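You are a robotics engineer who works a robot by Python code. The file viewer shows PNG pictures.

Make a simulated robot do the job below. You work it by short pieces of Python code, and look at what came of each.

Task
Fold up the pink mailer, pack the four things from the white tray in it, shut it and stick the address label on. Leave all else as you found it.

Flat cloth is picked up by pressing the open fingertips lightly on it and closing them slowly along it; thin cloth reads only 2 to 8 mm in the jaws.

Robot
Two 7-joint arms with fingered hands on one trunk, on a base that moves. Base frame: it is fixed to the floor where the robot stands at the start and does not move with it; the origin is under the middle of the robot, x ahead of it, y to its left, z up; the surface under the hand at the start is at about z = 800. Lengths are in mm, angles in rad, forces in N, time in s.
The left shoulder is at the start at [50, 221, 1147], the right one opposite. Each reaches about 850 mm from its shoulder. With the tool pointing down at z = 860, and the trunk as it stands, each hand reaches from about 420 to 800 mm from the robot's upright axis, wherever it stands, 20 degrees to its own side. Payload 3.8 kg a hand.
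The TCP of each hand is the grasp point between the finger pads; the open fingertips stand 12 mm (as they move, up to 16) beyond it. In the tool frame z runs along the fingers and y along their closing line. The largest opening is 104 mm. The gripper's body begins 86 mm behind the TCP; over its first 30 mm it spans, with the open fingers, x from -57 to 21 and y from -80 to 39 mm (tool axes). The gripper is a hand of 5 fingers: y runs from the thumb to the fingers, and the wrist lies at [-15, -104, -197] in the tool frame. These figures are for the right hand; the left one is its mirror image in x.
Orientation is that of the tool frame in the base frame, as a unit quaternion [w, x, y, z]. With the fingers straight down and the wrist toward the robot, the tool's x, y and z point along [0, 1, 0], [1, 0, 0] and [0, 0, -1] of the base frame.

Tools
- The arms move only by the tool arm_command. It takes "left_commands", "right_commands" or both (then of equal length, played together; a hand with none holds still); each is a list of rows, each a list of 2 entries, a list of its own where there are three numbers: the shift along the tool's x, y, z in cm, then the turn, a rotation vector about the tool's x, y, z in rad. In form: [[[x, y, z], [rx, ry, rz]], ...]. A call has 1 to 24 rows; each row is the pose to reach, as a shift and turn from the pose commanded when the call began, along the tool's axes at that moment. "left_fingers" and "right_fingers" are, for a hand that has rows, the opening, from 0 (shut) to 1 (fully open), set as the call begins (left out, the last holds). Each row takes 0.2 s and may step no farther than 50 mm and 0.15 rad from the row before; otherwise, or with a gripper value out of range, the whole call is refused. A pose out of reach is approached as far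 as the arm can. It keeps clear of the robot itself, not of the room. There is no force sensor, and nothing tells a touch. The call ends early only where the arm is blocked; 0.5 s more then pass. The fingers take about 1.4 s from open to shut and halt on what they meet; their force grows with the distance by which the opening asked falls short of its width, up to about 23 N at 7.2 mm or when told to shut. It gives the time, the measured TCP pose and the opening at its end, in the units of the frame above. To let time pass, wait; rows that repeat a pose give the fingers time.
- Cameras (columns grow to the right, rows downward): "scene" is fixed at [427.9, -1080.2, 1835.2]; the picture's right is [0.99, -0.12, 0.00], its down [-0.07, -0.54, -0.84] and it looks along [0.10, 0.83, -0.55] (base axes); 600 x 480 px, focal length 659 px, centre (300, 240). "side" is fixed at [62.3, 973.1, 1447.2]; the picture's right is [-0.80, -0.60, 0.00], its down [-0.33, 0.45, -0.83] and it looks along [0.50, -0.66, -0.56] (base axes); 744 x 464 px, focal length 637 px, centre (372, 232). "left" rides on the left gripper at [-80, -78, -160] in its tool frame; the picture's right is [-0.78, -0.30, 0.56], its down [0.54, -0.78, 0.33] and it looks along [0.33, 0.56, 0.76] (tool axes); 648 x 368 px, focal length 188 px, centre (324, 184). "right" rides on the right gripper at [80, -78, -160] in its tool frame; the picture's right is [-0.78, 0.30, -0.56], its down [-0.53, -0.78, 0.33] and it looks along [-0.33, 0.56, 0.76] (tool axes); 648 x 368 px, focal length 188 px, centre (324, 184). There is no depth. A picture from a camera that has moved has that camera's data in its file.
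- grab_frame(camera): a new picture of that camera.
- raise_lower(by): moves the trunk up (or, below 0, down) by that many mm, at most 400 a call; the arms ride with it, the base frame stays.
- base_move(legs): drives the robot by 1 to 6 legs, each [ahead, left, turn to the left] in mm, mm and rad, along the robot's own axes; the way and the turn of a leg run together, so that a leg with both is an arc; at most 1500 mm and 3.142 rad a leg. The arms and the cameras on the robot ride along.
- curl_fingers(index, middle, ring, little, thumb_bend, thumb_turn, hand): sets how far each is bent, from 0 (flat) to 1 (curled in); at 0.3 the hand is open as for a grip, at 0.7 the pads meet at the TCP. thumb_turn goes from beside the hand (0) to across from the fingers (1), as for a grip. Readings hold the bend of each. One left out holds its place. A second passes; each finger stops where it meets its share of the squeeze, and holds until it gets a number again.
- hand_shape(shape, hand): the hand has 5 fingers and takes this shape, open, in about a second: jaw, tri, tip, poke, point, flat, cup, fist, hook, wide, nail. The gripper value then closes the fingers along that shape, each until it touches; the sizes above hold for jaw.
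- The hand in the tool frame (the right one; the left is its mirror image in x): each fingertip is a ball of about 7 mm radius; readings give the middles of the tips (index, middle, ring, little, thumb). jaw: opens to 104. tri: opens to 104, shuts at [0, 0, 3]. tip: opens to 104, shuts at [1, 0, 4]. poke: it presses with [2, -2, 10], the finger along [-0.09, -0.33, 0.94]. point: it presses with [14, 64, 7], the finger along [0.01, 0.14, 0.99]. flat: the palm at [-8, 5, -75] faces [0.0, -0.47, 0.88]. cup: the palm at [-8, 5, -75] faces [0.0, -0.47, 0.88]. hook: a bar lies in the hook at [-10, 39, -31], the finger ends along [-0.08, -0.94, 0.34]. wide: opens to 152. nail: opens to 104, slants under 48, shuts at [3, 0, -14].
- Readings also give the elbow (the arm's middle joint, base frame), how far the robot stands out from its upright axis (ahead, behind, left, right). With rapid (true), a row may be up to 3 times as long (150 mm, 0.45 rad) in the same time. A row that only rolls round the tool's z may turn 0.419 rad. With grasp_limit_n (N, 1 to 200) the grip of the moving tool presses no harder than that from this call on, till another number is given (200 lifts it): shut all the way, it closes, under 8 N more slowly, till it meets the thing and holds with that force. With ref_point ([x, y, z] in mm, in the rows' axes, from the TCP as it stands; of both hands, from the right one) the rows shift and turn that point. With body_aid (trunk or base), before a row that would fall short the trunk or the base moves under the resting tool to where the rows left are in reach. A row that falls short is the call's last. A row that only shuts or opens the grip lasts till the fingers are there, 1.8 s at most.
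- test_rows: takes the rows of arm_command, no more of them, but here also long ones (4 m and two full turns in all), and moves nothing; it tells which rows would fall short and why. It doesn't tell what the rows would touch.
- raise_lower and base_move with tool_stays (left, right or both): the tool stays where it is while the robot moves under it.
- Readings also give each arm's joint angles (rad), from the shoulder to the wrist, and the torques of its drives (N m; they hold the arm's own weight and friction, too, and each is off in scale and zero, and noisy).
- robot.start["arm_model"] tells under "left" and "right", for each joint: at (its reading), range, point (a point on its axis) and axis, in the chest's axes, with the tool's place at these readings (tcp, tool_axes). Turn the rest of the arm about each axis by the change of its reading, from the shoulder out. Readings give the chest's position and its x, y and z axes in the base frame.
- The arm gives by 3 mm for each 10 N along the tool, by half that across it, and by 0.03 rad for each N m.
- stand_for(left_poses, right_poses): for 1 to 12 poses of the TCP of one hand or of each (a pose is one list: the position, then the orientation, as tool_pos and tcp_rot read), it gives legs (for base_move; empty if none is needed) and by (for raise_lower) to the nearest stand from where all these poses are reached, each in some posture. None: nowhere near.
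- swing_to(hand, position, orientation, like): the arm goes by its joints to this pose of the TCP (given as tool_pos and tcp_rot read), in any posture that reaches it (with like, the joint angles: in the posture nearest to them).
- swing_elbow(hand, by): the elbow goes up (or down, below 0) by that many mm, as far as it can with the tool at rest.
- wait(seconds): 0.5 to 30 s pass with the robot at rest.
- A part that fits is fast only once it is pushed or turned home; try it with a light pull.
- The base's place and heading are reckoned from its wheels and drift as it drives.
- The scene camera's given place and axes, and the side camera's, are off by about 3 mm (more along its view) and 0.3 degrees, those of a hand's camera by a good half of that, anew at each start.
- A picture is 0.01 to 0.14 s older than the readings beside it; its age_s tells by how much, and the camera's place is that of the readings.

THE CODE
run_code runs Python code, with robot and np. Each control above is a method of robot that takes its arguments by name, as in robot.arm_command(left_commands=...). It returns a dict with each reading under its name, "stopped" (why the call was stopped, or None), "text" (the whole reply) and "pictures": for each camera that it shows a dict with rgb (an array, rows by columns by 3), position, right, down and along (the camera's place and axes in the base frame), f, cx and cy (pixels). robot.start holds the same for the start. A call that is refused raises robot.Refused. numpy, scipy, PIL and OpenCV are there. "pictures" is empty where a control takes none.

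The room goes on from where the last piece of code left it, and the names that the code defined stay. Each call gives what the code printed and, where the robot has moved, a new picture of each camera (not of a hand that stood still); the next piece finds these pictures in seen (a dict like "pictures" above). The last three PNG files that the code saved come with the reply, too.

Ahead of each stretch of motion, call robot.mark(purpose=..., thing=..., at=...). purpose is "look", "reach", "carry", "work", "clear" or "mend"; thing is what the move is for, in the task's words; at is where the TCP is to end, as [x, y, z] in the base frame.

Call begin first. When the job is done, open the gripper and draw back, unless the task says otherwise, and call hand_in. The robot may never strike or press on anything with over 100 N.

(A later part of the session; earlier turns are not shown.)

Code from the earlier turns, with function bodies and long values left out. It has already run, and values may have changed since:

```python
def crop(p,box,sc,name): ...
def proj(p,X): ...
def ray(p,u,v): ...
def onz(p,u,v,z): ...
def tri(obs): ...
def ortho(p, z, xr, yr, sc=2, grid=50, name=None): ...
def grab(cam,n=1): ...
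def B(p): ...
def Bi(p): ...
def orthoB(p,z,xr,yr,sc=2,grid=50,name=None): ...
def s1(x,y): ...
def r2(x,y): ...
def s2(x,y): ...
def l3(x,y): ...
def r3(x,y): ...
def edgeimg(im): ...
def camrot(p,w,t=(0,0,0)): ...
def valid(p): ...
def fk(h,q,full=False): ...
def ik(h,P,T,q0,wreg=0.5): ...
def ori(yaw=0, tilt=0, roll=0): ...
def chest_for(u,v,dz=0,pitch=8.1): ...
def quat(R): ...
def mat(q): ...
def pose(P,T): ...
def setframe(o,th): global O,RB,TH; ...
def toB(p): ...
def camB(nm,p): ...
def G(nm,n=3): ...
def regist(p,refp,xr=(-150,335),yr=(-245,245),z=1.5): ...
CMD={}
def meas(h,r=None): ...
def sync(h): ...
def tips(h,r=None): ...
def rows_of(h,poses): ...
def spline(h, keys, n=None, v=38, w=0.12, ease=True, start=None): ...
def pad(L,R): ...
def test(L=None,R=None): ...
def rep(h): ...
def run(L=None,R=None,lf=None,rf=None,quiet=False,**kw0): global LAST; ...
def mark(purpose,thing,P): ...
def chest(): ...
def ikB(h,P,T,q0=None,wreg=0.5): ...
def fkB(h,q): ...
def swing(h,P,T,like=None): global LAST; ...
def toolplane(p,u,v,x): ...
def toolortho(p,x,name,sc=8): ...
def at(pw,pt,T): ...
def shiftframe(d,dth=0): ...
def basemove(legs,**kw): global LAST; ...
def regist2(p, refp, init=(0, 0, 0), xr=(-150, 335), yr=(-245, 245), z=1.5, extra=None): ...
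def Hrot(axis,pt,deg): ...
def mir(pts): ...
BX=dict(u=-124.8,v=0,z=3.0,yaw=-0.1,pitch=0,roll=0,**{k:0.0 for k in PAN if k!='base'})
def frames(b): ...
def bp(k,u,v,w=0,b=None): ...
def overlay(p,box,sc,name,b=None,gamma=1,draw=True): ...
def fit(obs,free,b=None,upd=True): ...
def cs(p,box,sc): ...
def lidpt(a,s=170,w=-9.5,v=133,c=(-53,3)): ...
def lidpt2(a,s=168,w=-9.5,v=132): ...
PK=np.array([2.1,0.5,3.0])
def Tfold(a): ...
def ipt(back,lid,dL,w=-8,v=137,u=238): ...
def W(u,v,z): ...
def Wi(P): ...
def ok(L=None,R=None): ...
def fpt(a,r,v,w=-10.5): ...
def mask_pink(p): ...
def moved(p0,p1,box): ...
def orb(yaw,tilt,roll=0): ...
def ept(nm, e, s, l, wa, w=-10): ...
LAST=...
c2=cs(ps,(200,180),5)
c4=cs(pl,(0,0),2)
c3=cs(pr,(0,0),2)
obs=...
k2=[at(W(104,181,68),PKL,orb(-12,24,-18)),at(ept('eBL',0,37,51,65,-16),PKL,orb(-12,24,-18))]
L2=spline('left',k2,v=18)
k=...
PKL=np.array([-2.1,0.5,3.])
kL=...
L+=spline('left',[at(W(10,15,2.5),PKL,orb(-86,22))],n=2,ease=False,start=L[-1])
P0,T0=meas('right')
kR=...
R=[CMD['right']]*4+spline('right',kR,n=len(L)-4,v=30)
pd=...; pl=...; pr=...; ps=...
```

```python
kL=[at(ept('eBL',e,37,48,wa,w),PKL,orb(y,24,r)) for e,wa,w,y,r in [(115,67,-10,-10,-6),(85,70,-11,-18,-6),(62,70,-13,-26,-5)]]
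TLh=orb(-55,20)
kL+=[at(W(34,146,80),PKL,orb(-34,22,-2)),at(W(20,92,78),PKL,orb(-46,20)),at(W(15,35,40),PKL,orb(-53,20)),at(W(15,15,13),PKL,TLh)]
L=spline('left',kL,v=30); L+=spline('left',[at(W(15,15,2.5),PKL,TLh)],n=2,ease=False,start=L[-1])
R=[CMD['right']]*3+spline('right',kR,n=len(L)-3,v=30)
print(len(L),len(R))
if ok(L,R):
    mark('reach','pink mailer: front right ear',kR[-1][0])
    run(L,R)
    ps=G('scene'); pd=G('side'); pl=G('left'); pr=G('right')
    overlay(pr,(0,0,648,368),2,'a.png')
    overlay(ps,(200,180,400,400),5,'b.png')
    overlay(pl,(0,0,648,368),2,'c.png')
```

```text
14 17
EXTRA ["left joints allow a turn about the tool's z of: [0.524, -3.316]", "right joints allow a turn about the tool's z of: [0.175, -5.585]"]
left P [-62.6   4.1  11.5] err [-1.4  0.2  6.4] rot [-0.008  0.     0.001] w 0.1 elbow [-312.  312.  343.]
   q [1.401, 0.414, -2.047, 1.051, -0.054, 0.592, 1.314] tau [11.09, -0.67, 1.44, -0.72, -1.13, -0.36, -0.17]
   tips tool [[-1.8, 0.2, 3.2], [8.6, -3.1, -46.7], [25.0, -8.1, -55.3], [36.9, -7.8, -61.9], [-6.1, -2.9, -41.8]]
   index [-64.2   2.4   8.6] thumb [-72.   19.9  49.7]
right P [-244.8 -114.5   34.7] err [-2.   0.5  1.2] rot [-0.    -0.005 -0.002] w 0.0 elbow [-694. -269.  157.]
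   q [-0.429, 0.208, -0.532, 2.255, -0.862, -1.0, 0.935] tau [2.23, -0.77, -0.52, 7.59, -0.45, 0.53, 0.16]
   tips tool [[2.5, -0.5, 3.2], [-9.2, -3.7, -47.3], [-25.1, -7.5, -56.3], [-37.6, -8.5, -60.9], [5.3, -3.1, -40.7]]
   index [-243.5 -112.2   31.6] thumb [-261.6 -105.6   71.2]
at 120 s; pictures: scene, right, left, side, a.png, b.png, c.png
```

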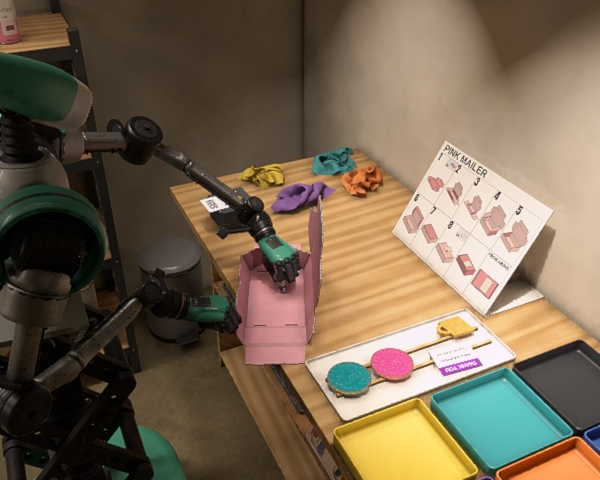

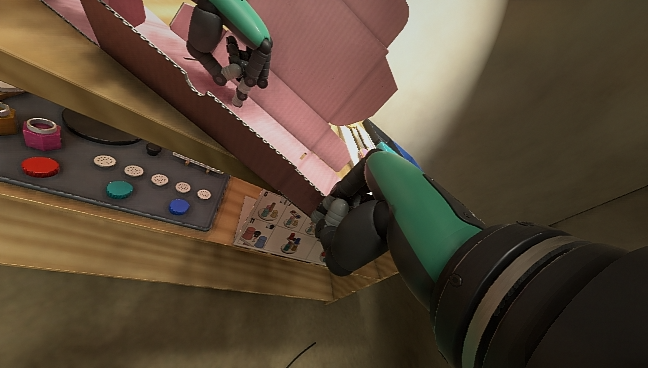

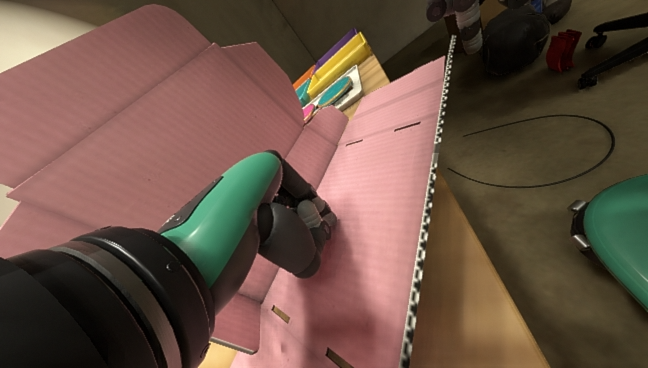

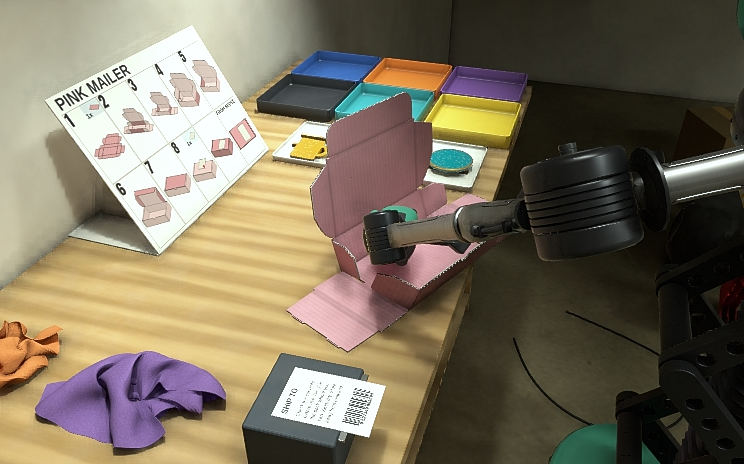

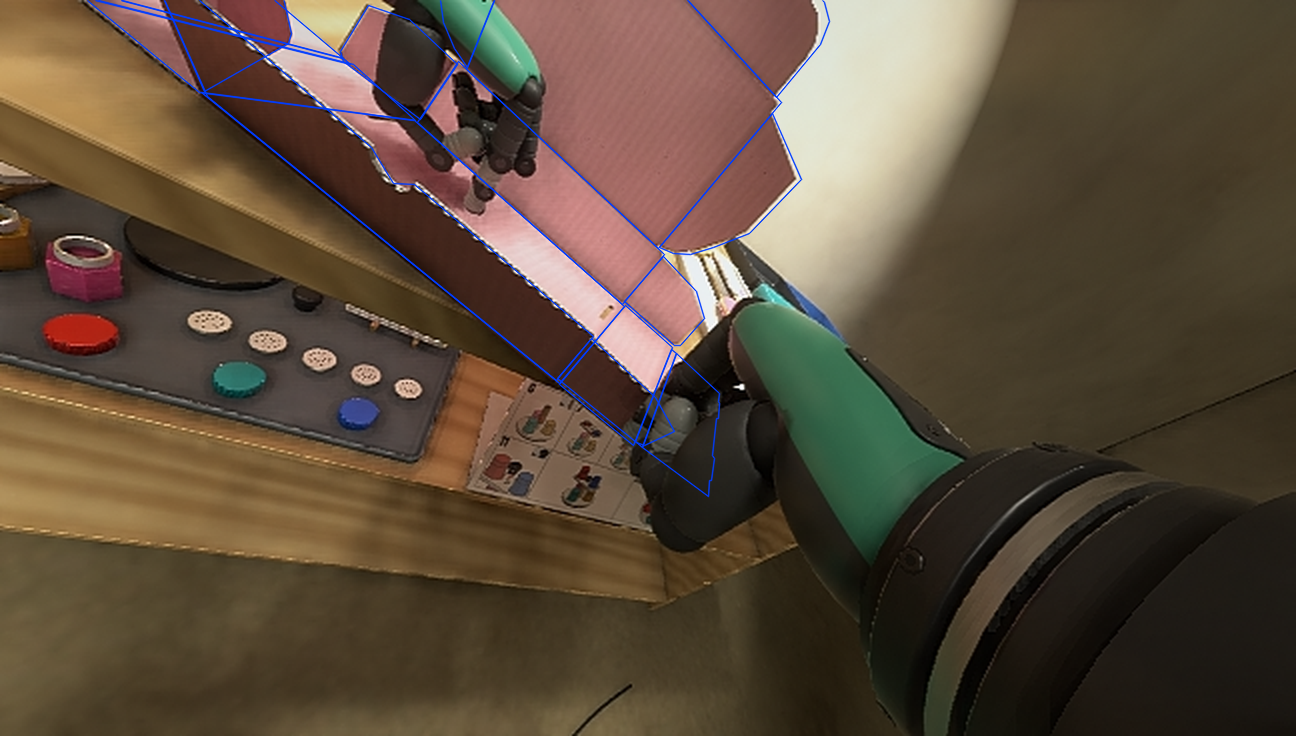

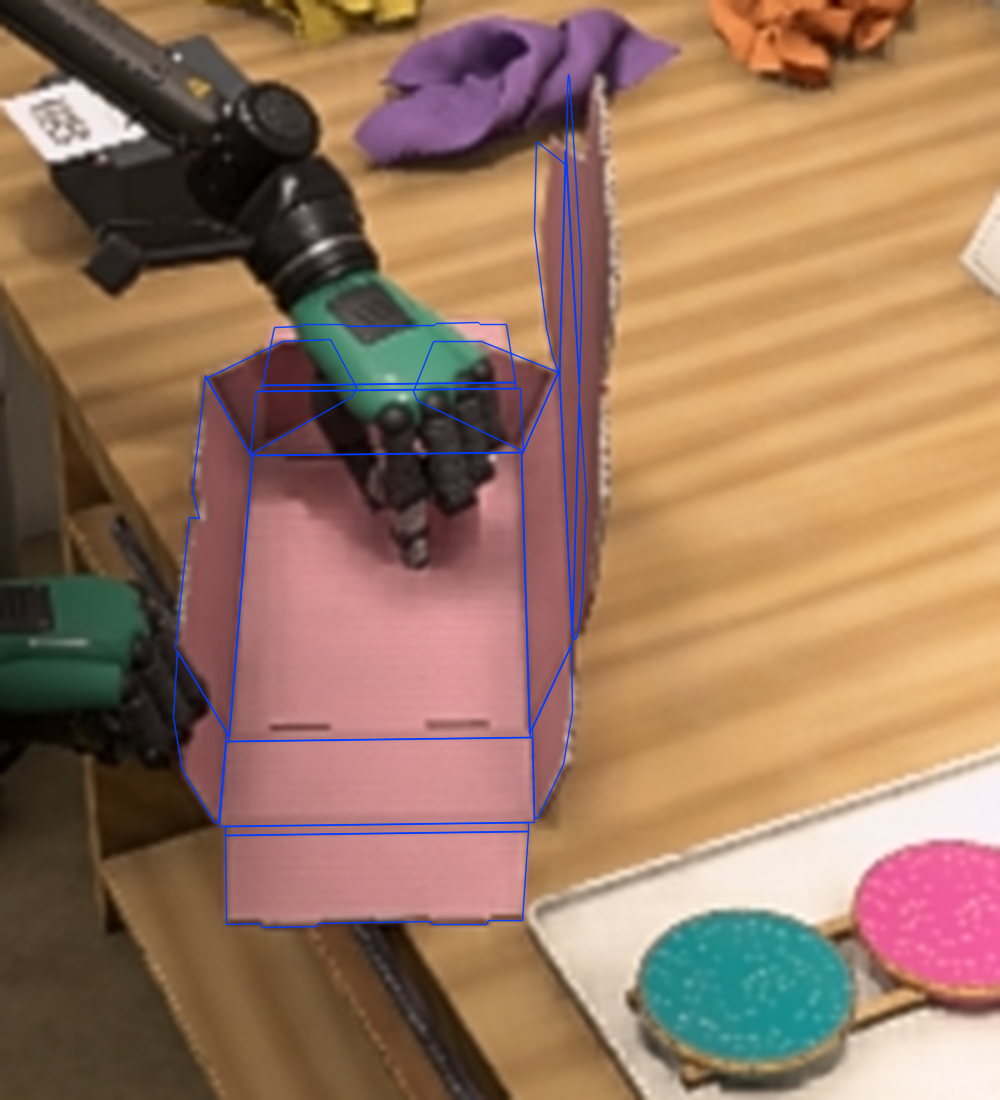

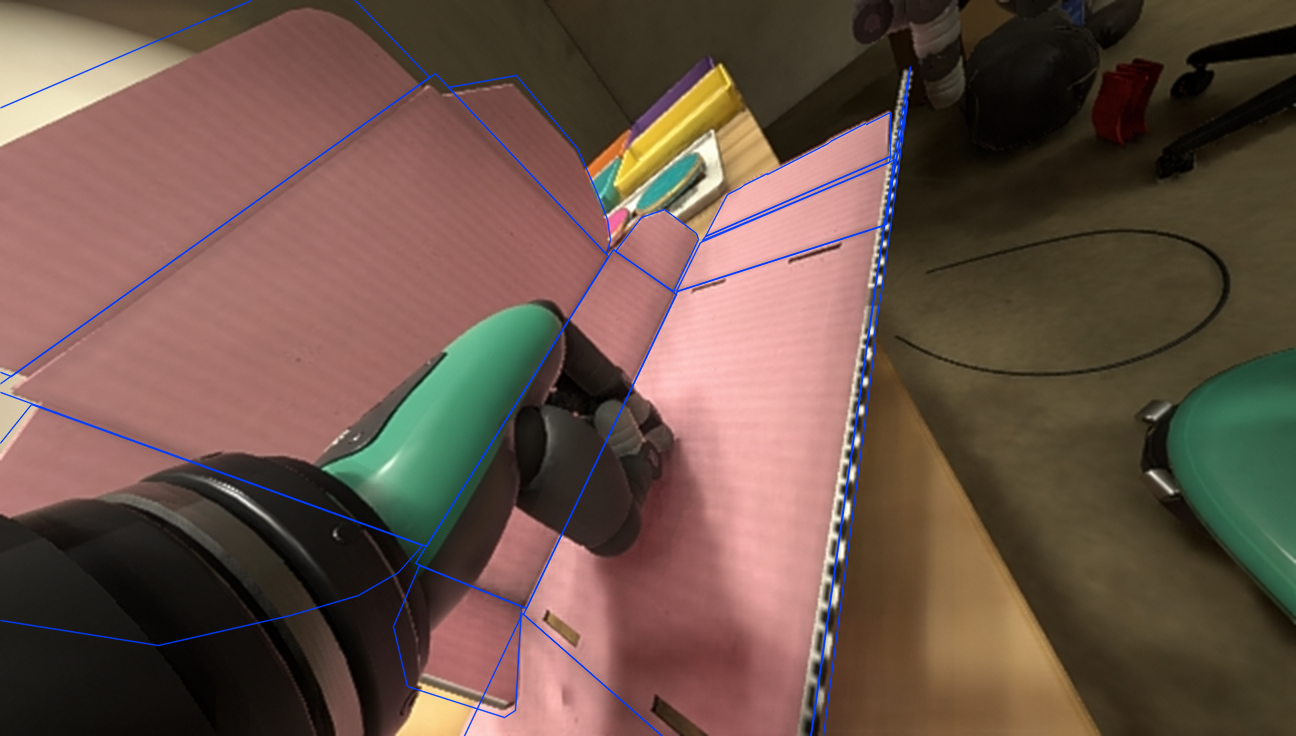

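```python
BX.update(back=68,lid=17,eBL=74)
k=[at(ept('eFR',e,38,49,wa),PK,orb(y,22)) for e,wa,y in [(0,72,12),(25,78,16),(50,77,22),(75,74,28),(100,70,34),(122,68,40),(142,66,45)]]
R=spline('right',k,v=19); print(len(R))
if ok(None,R):
    mark('work','pink mailer: fold the front right ear in',k[-1][0])
    run(None,R)
    ps=G('scene'); pd=G('side'); pl=G('left'); pr=G('right')
    b=dict(BX,front=66,eFR=140)
    overlay(pr,(0,0,648,368),2,'a.png',b)
    overlay(pl,(0,0,648,368),2,'c.png',b)
```

```text
9
EXTRA ["right joints allow a turn about the tool's z of: [0.698, -4.887]"]
right P [-166.1  -60.8   57.1] err [-2.   0.   1.3] rot [-0.003  0.003 -0.002] w 0.0 elbow [-569. -343.  156.]
   q [0.01, 0.483, -0.56, 2.136, -0.031, -0.843, 0.471] tau [7.75, 0.98, 3.74, 7.1, -0.14, 0.89, 0.22]
   tips tool [[2.5, -0.5, 3.2], [-9.2, -3.7, -47.3], [-25.1, -7.5, -56.3], [-37.6, -8.5, -60.9], [5.3, -3.1, -40.7]]
   index [-166.3  -58.2   53.9] thumb [-184.7  -62.3   93.7]
at 123 s; pictures: scene, right, side, a.png, c.png
```

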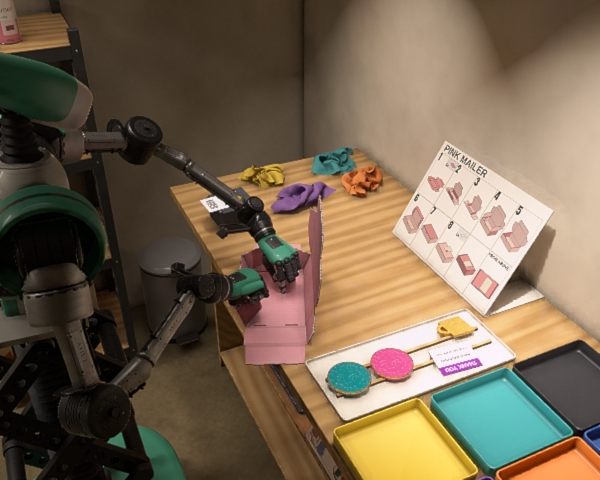

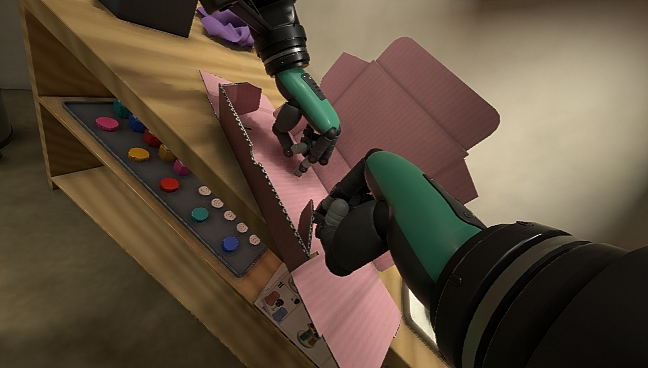

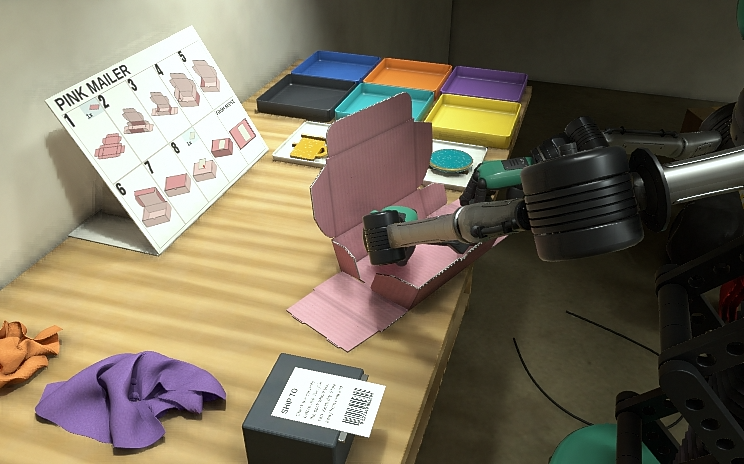

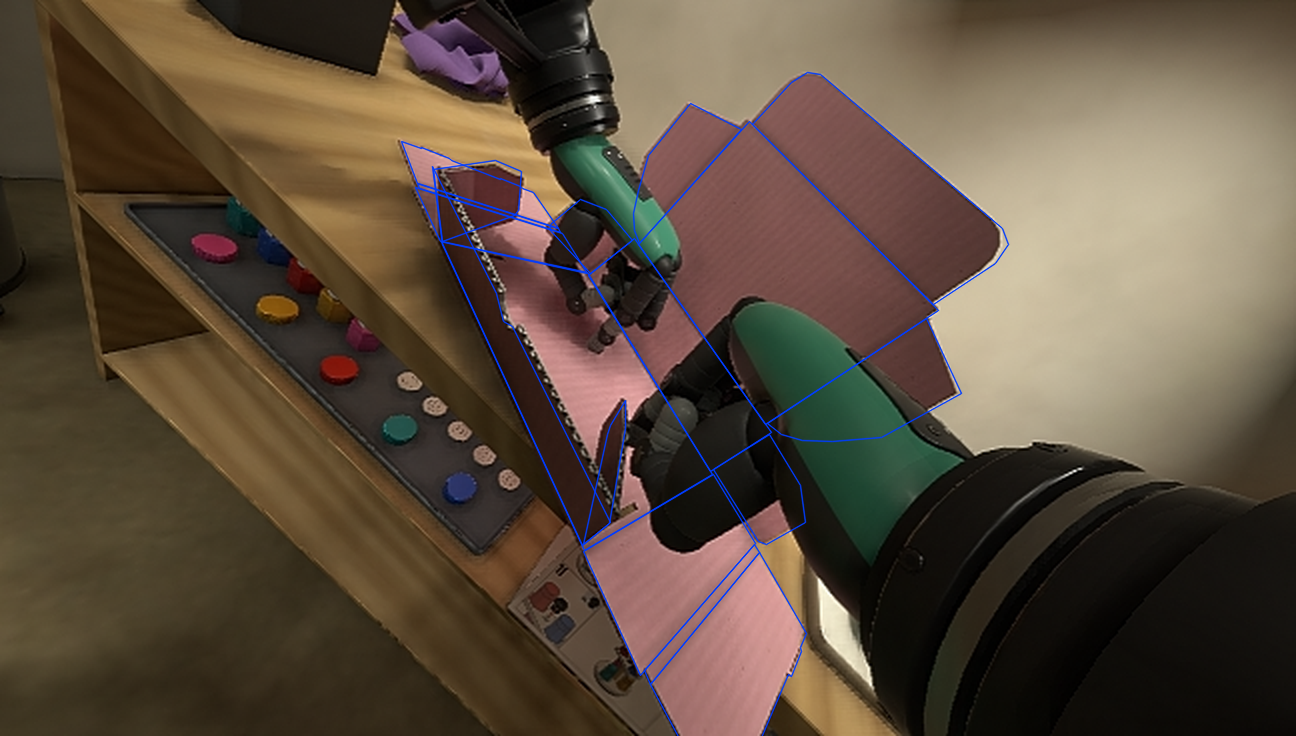

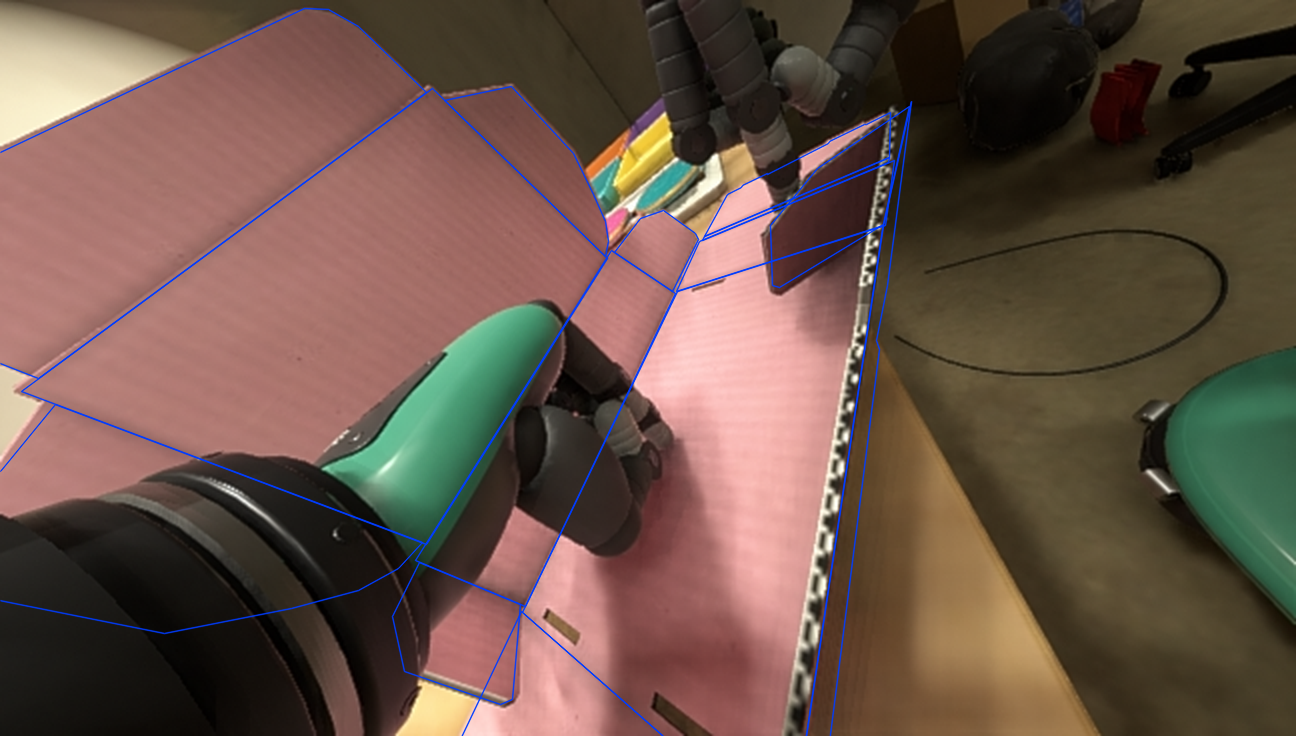

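```python
BX.update(front=71,eFR=73)
k=[at(ept('eFR',e,38,49,wa,w),PK,orb(y,22,r)) for e,wa,w,y,r in [(115,70,-10,40,0),(85,71,-11,32,3),(62,72,-13,26,6)]]
k+=[at(W(-22,-172,70),PK,orb(20,23,11)),at(W(66,-190,80),PK,orb(12,24,16)),at(W(102,-181,66),PK,orb(12,24,18)),at(ept('eBR',0,37,51,68,-16),PK,orb(12,24,18))]
R1=spline('right',k,v=27)
k=[at(ept('eBR',e,37,l,wa),PK,orb(y,24,r)) for e,l,wa,y,r in [(0,51,72,12,18),(25,51,78,12,18),(50,50,77,12,16),(75,49,74,11,13),(100,48,71,9,10),(122,48,69,7,8),(141,48,67,5,6)]]
R2=spline('right',k,v=19,start=R1[-1]); print(len(R1),len(R2))
if ok(None,R1+R2):
    mark('reach','pink mailer: back right ear',R1[-1][0])
    run(None,R1,quiet=True)
    mark('work','pink mailer: fold the back right ear in',k[-1][0])
    run(None,R2)
    ps=G('scene'); pd=G('side'); pl=G('left'); pr=G('right')
    b=dict(BX,eBR=140)
    overlay(pr,(0,0,648,368),2,'a.png',b)
    overlay(pl,(0,0,648,368),2,'c.png',b)
```

```text
13 9
EXTRA ["right joints allow a turn about the tool's z of: [0.873, -0.873]"]
EXTRA ["right joints allow a turn about the tool's z of: [0.873, -4.712]"]
right P [ -73.2 -103.    55.4] err [-2.4  0.2  1.2] rot [-0.002  0.002  0.002] w 0.0 elbow [-508. -266.  139.]
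   q [0.225, 0.209, -0.609, 1.815, -0.597, -1.168, 1.119] tau [11.16, -1.78, 3.03, 7.55, -0.55, 0.78, 0.18]
   tips tool [[2.5, -0.5, 3.2], [-9.2, -3.7, -47.3], [-25.1, -7.5, -56.3], [-37.6, -8.5, -60.9], [5.3, -3.1, -40.7]]
   index [ -71.5 -100.6   52.5] thumb [-91.  -95.3  91.7]
at 128 s; pictures: scene, right, side, a.png, c.png
```

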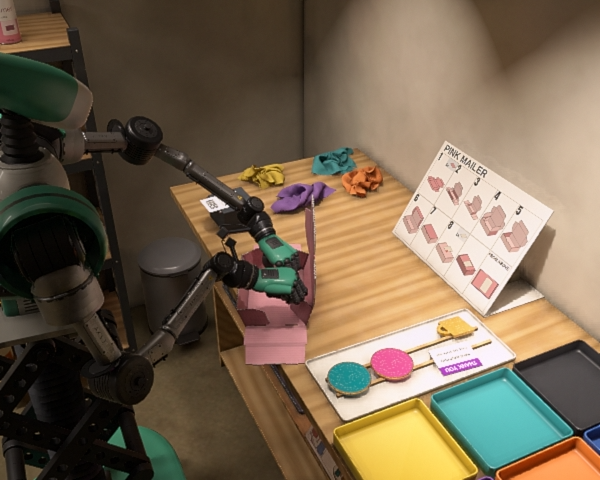

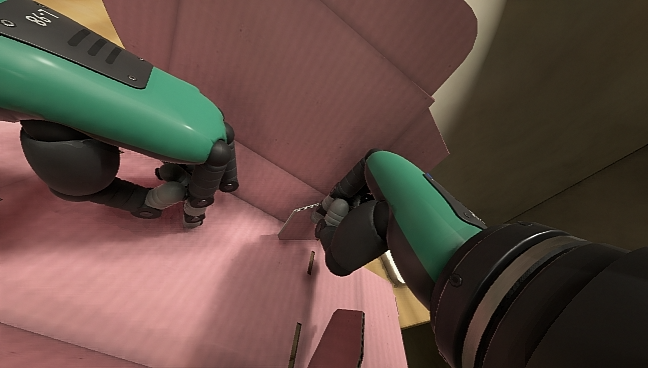

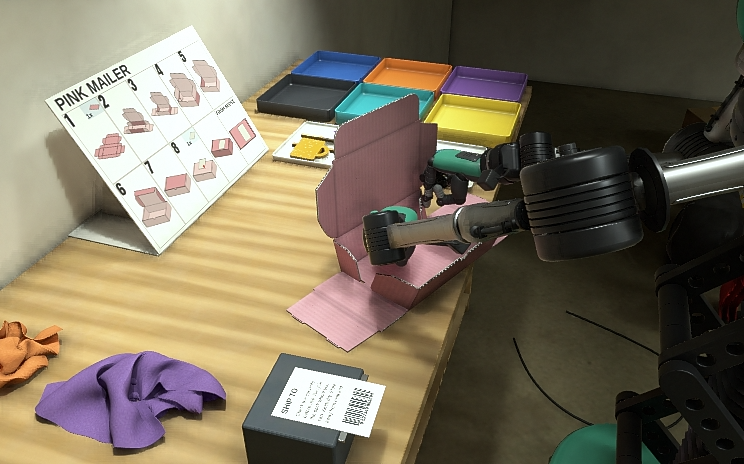

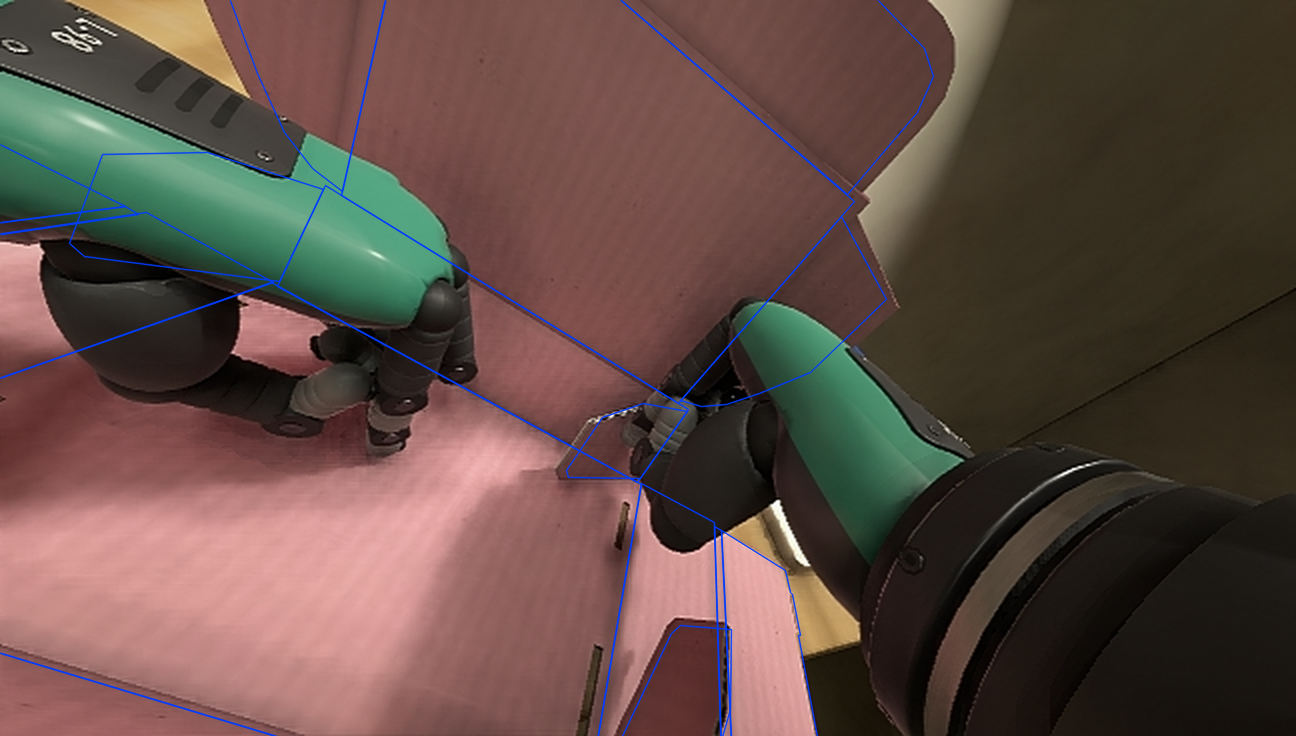

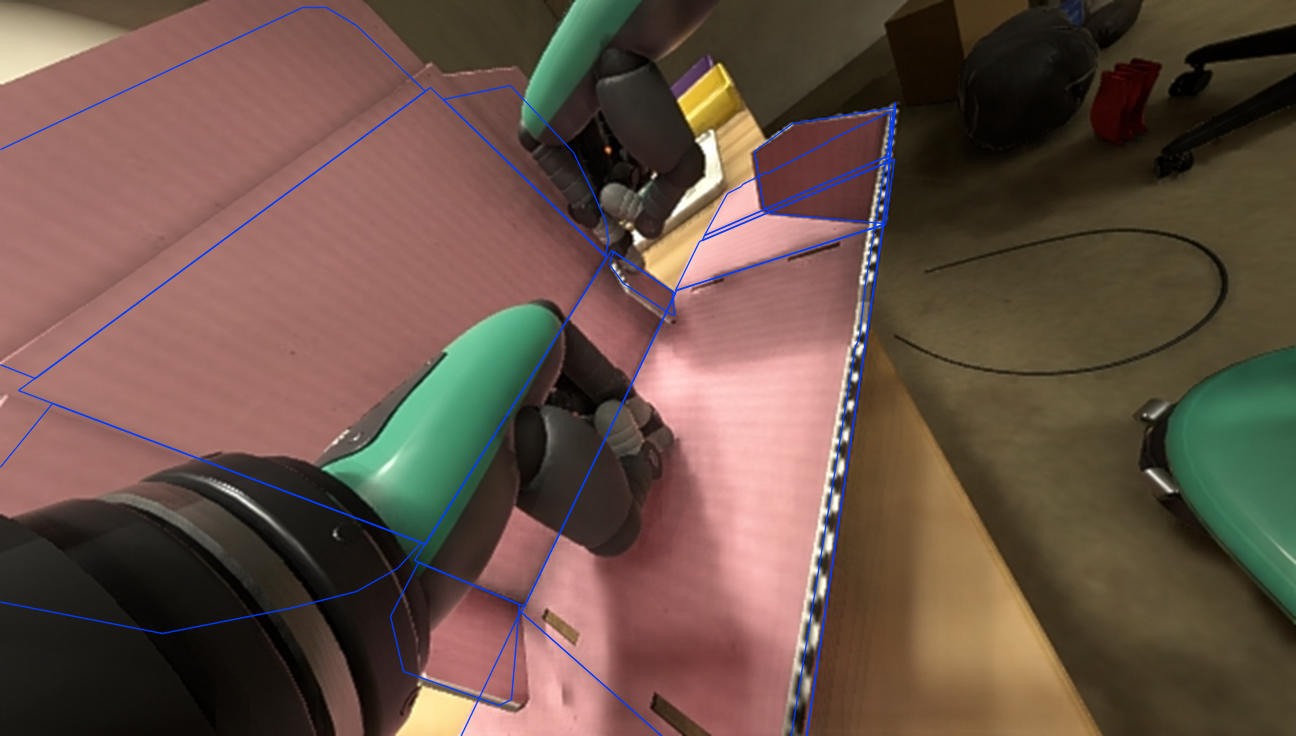

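```python
BX.update(eBR=74,back=70,lid=18)
def sb(S,a,b): return dict(BX,**{'o'+S:a,'s'+S:b/2,'i'+S:b/2})
def ipos(S,a,b,r,u,w=-1.5):
    sg=1 if S=='L' else -1
    return bp('i'+S,u,sg*(182+r),w,sb(S,a,b))
def opos(S,a,r,u,w=-10):
    sg=1 if S=='L' else -1
    return bp('o'+S,u,sg*(116+r),w,sb(S,a,0))
PP=np.array([0,0,3.5])
def THj(o): return np.array([0,-8-52*o,3.])
U0=-22
k=[at(ept('eBR',e,37,48,wa,w),PK,orb(y,24,r)) for e,wa,w,y,r in [(115,69,-10,10,6),(85,70,-11,18,6),(62,70,-13,28,5)]]
k+=[at(W(36,-175,62),PK,orb(45,28,3)),at(W(5,-215,58),PK,orb(68,40)),at(W(U0,-262,8),THj(0.35),orb(90,55))]
R=spline('right',k,v=30); print(len(R))
k1=[at(W(U0,-250,-16),THj(0.35),orb(90,55)),at(W(U0,-213,-16),THj(0.35),orb(90,55)),at(ipos('R',35,0,30,U0),PP,orb(90,55)),at(ipos('R',20,50,30,U0),PP,orb(90,15)),at(ipos('R',3,99,30,U0),PP,orb(90,-22))]
q=None
for P,T in R+k1: q,e=ikB('right',P,T,q); print(np.round(q,2),round(e,3),np.round(Wi(P)))
print(ok(None,R+k1))
```

```text
16
[ 0.19  0.27 -0.59  1.88 -0.54 -1.13  1.09] 0.0 [ 42. -97.  56.]
[ 0.14  0.41 -0.56  1.97 -0.4  -1.04  1.04] 0.001 [  38. -120.   57.]
[ 0.12  0.53 -0.53  2.   -0.25 -0.92  0.98] 0.001 [  43. -137.   55.]
[ 0.13  0.65 -0.53  1.99 -0.11 -0.81  0.93] 0.001 [  49. -148.   53.]
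[ 0.13  0.77 -0.54  2.   -0.01 -0.68  0.89] 0.001 [  50. -158.   55.]
[ 0.12  0.89 -0.54  2.02  0.07 -0.55  0.86] 0.001 [  43. -168.   61.]
[ 0.11  1.   -0.56  2.03  0.13 -0.4   0.84] 0.001 [  36. -179.   64.]
[ 0.06  1.07 -0.55  2.01  0.13 -0.22  0.84] 0.0 [  29. -189.   64.]
[ 0.02  1.13 -0.53  1.97  0.12 -0.04  0.83] 0.0 [  21. -199.   63.]
[-0.01  1.16 -0.53  1.93  0.1   0.14  0.82] 0.0 [  13. -209.   62.]
[-0.02  1.19 -0.55  1.87  0.08  0.31  0.81] 0.0 [   6. -218.   60.]
[ 0.01  1.19 -0.58  1.78  0.05  0.5   0.82] 0.001 [  -1. -226.   57.]
[ 0.05  1.15 -0.62  1.67  0.    0.68  0.84] 0.001 [  -8. -234.   50.]
[ 0.1   1.1  -0.66  1.55 -0.05  0.87  0.85] 0.001 [ -14. -241.   42.]
[ 0.15  1.05 -0.69  1.44 -0.1   1.02  0.86] 0.001 [ -19. -247.   35.]
[ 0.17  1.02 -0.71  1.38 -0.12  1.09  0.86] 0.0 [ -22. -249.   31.]
[ 0.21  0.94 -0.74  1.28 -0.16  1.11  0.85] 0.0 [ -22. -237.    7.]
[ 0.26  0.88 -0.77  1.3  -0.19  1.04  0.86] 0.0 [ -22. -200.    7.]
[ 0.23  1.01 -0.72  1.51 -0.14  0.94  0.92] 0.001 [ -22. -198.   59.]
[ 0.62  1.17 -0.97  1.87 -1.29  0.62  2.17] 0.009 [ -22. -189.   59.]
[ 0.99  0.81 -1.21  1.75 -1.94  1.27  2.84] 0.003 [ -22. -173.   44.]
True
at 128 s; pictures: scene, side
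```

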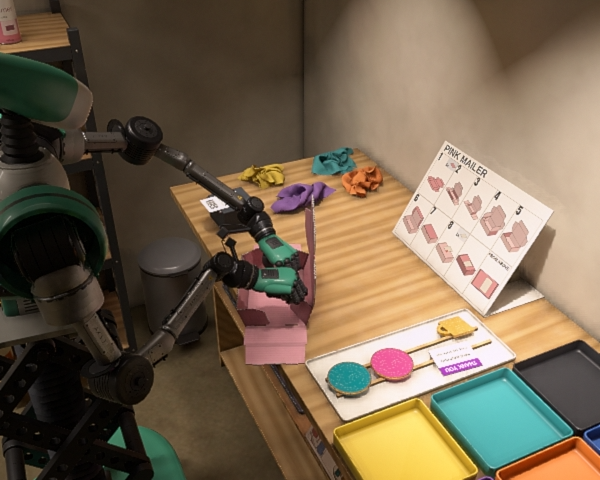

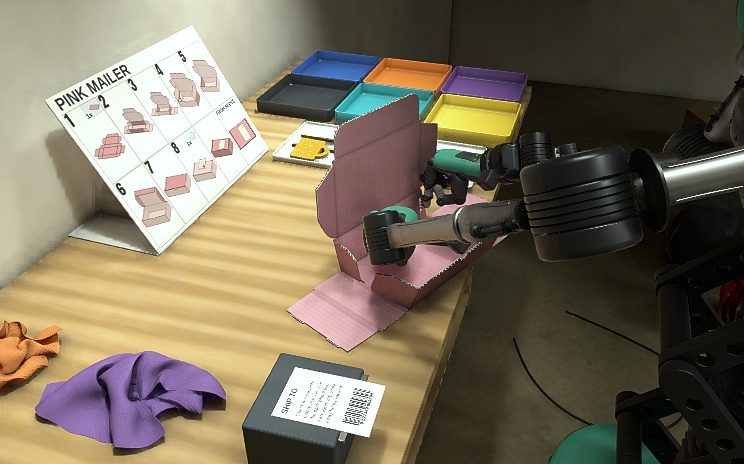

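```python
mark('reach','pink mailer: right side wall',k[-1][0])
run(None,R)
LAST=robot.hand_shape(shape='jaw',hand='right'); rep('right')
ps=G('scene'); pd=G('side'); pl=G('left'); pr=G('right')
overlay(pr,(0,0,648,368),2,'a.png')
overlay(ps,(150,200,350,440),5,'b.png')
overlay(pl,(0,0,648,368),2,'c.png')
```

```text
EXTRA ["right joints allow a turn about the tool's z of: [4.189, -4.014]"]
right P [-204.6 -226.1   32. ] err [-1.6 -0.7  0.8] rot [0.002 0.001 0.003] w 0.0 elbow [-536. -467.  261.]
   q [0.185, 1.047, -0.745, 1.391, -0.08, 1.093, 0.838] tau [9.26, 10.07, 7.5, 3.43, 0.66, 0.67, 0.28]
   tips tool [[1.5, 0.2, 2.8], [-9.2, -3.7, -47.3], [-25.1, -7.5, -56.3], [-37.6, -8.5, -60.9], [5.3, -3.1, -40.7]]
   index [-205.  -223.3   30.6] thumb [-223.4 -256.2   52.8]
right P [-204.6 -225.9   32.3] err [-1.6 -0.6  1.1] rot [0.001 0.003 0.004] w 93.3 elbow [-538. -467.  263.]
   q [0.187, 1.049, -0.745, 1.393, -0.082, 1.089, 0.84] tau [8.57, 10.14, 8.11, 2.86, 0.8, 0.88, 0.19]
   tips tool [[4.6, 54.0, 4.0], [-10.8, 52.6, 4.0], [-28.0, 50.9, 2.4], [-43.1, 49.0, -15.5], [0.4, -57.5, 2.3]]
   index [-195.1 -192.7   74.2] thumb [-217.5 -254.3  -16.1]
at 133 s; pictures: scene, right, side, a.png, b.png, c.png
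```

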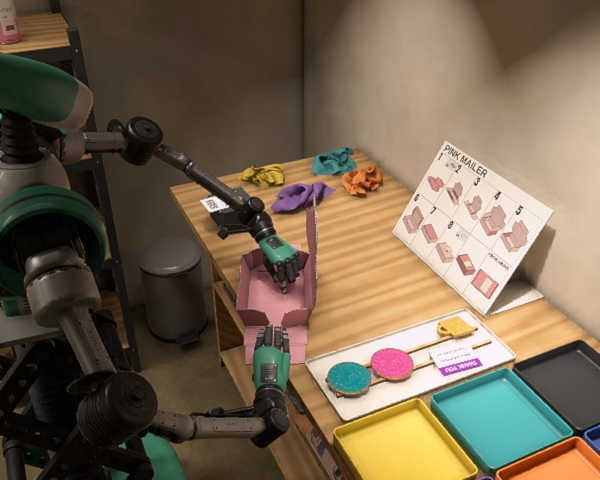

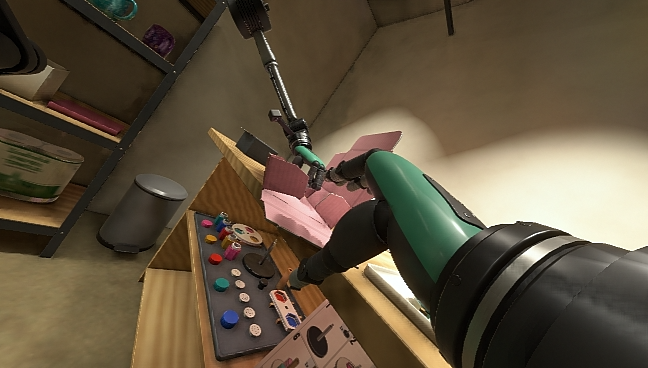

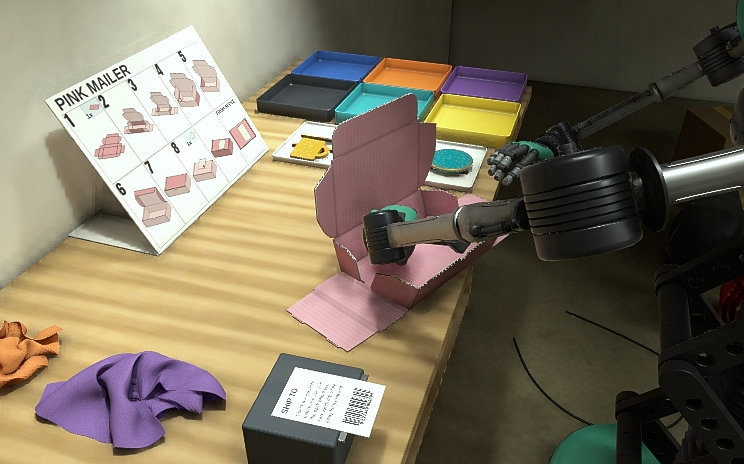

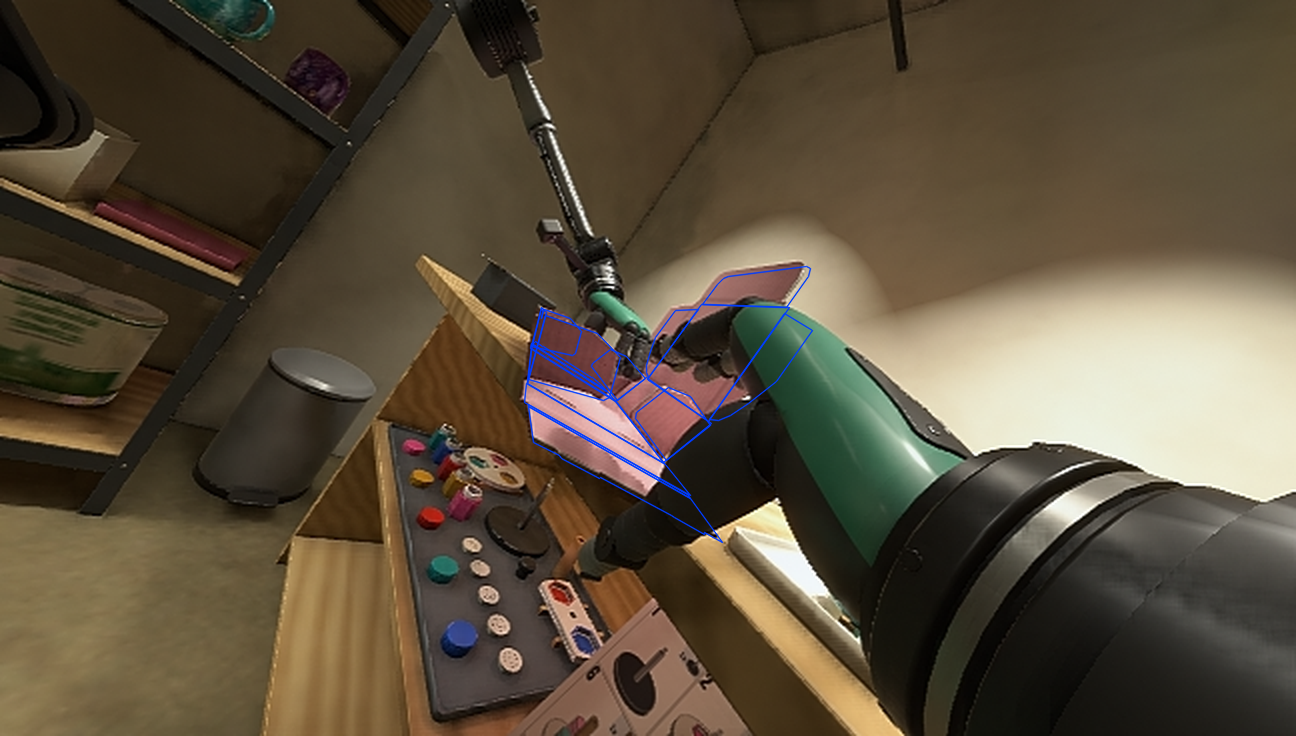

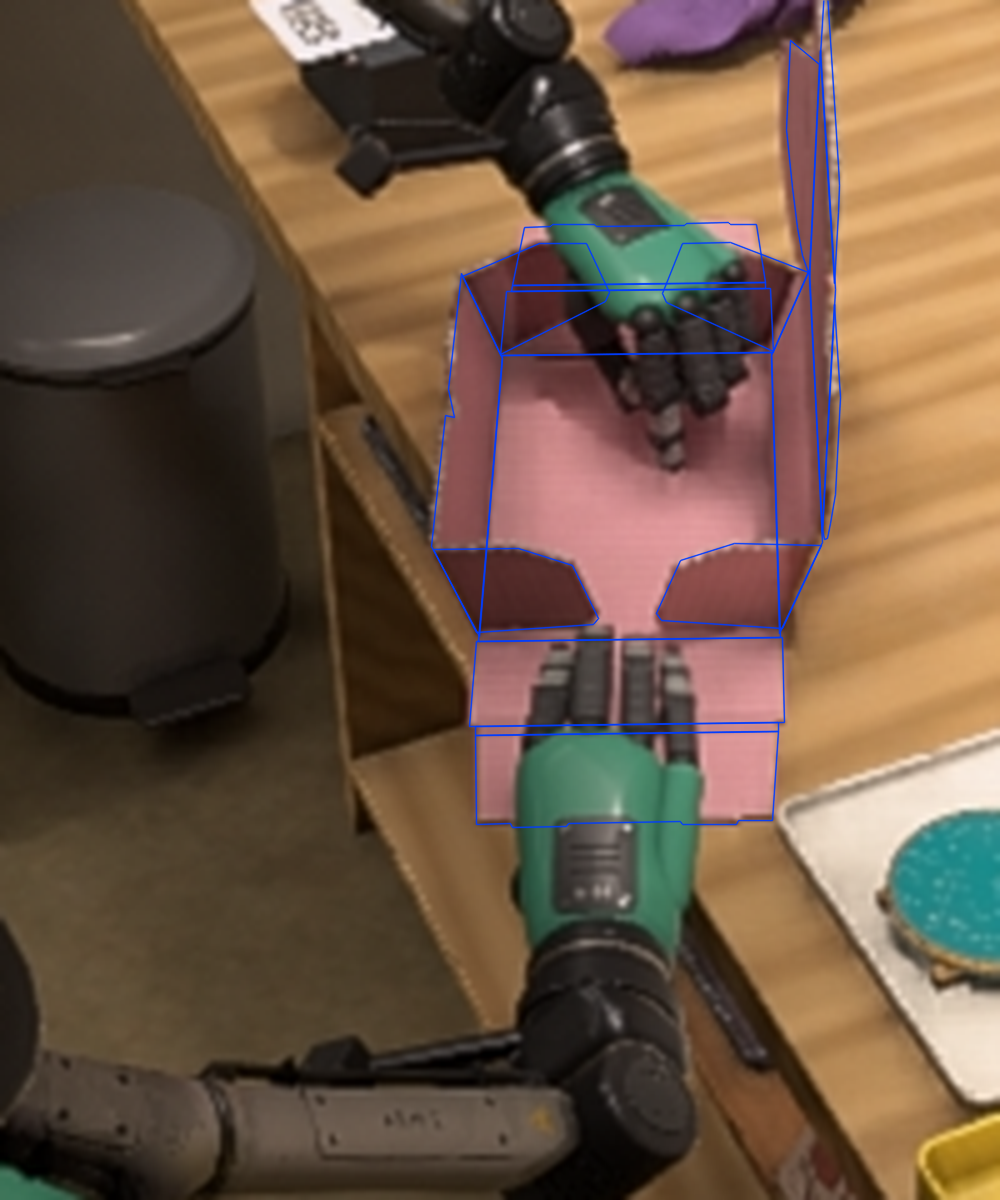

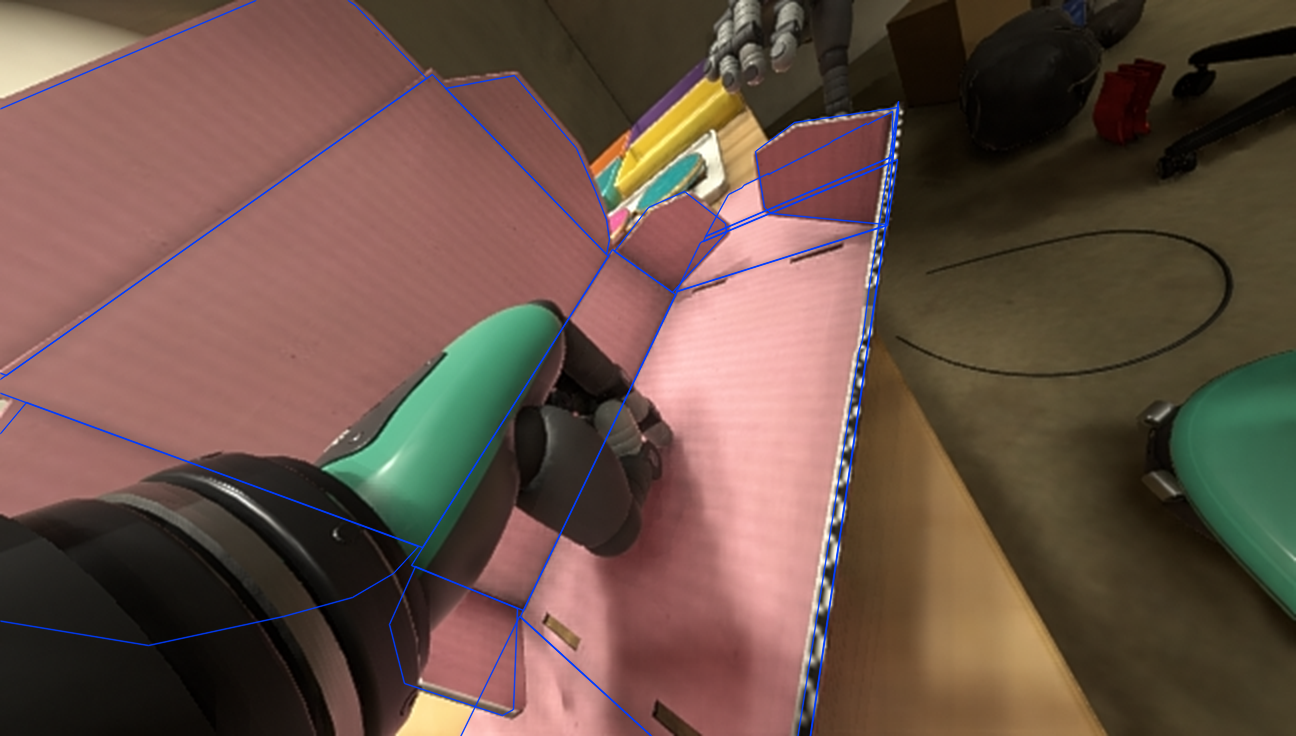

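```python
T55=orb(90,55)
R=spline('right',[at(W(U0,-250,-17),THj(0.35),T55)],n=4,ease=False)
R+=spline('right',[at(W(U0,-218,-16),THj(0.35),T55),at(W(U0,-213,0),THj(0.35),T55),at(W(U0,-211,22),THj(0.35),T55),at(ipos('R',35,0,30,U0),PP,T55)],v=17,start=R[-1])
print(len(R))
if ok(None,R):
    mark('work','pink mailer: lift the right side wall',R[-1][0])
    run(None,R,rf=0.35)
    pr=G('right'); overlay(pr,(170,80,470,330),4,'a.png',sb('R',26,0))
    ps=G('scene'); overlay(ps,(150,200,350,440),5,'b.png',sb('R',26,0))
    print(np.round([Wi(t) for t in tips('right')],1))
```

```text
11
EXTRA ["right joints allow a turn about the tool's z of: [4.014, -4.014]"]
right P [-184.2 -178.6   59.5] err [-1.7 -0.1  0.7] rot [0.001 0.003 0.004] w 38.2 elbow [-527. -466.  261.]
   q [0.239, 1.033, -0.756, 1.52, -0.112, 0.935, 0.901] tau [10.86, 8.98, 9.17, 4.33, 0.94, 0.92, 0.24]
   tips tool [[6.0, 24.7, 4.1], [-10.9, 24.7, 4.2], [-26.8, 25.3, -0.2], [-43.7, 28.2, -13.0], [0.7, -28.2, 3.1]]
   index [-182.7 -160.2   77.4] thumb [-190.4 -190.8   34.6]
[[ -29.5 -181.6   77.4]
 [ -12.6 -181.5   77.3]
 [   3.3 -184.7   80.2]
 [  20.2 -193.4   89.9]
 [ -24.3 -212.8   34.6]]
at 136 s; pictures: scene, right, side, a.png, b.png
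```

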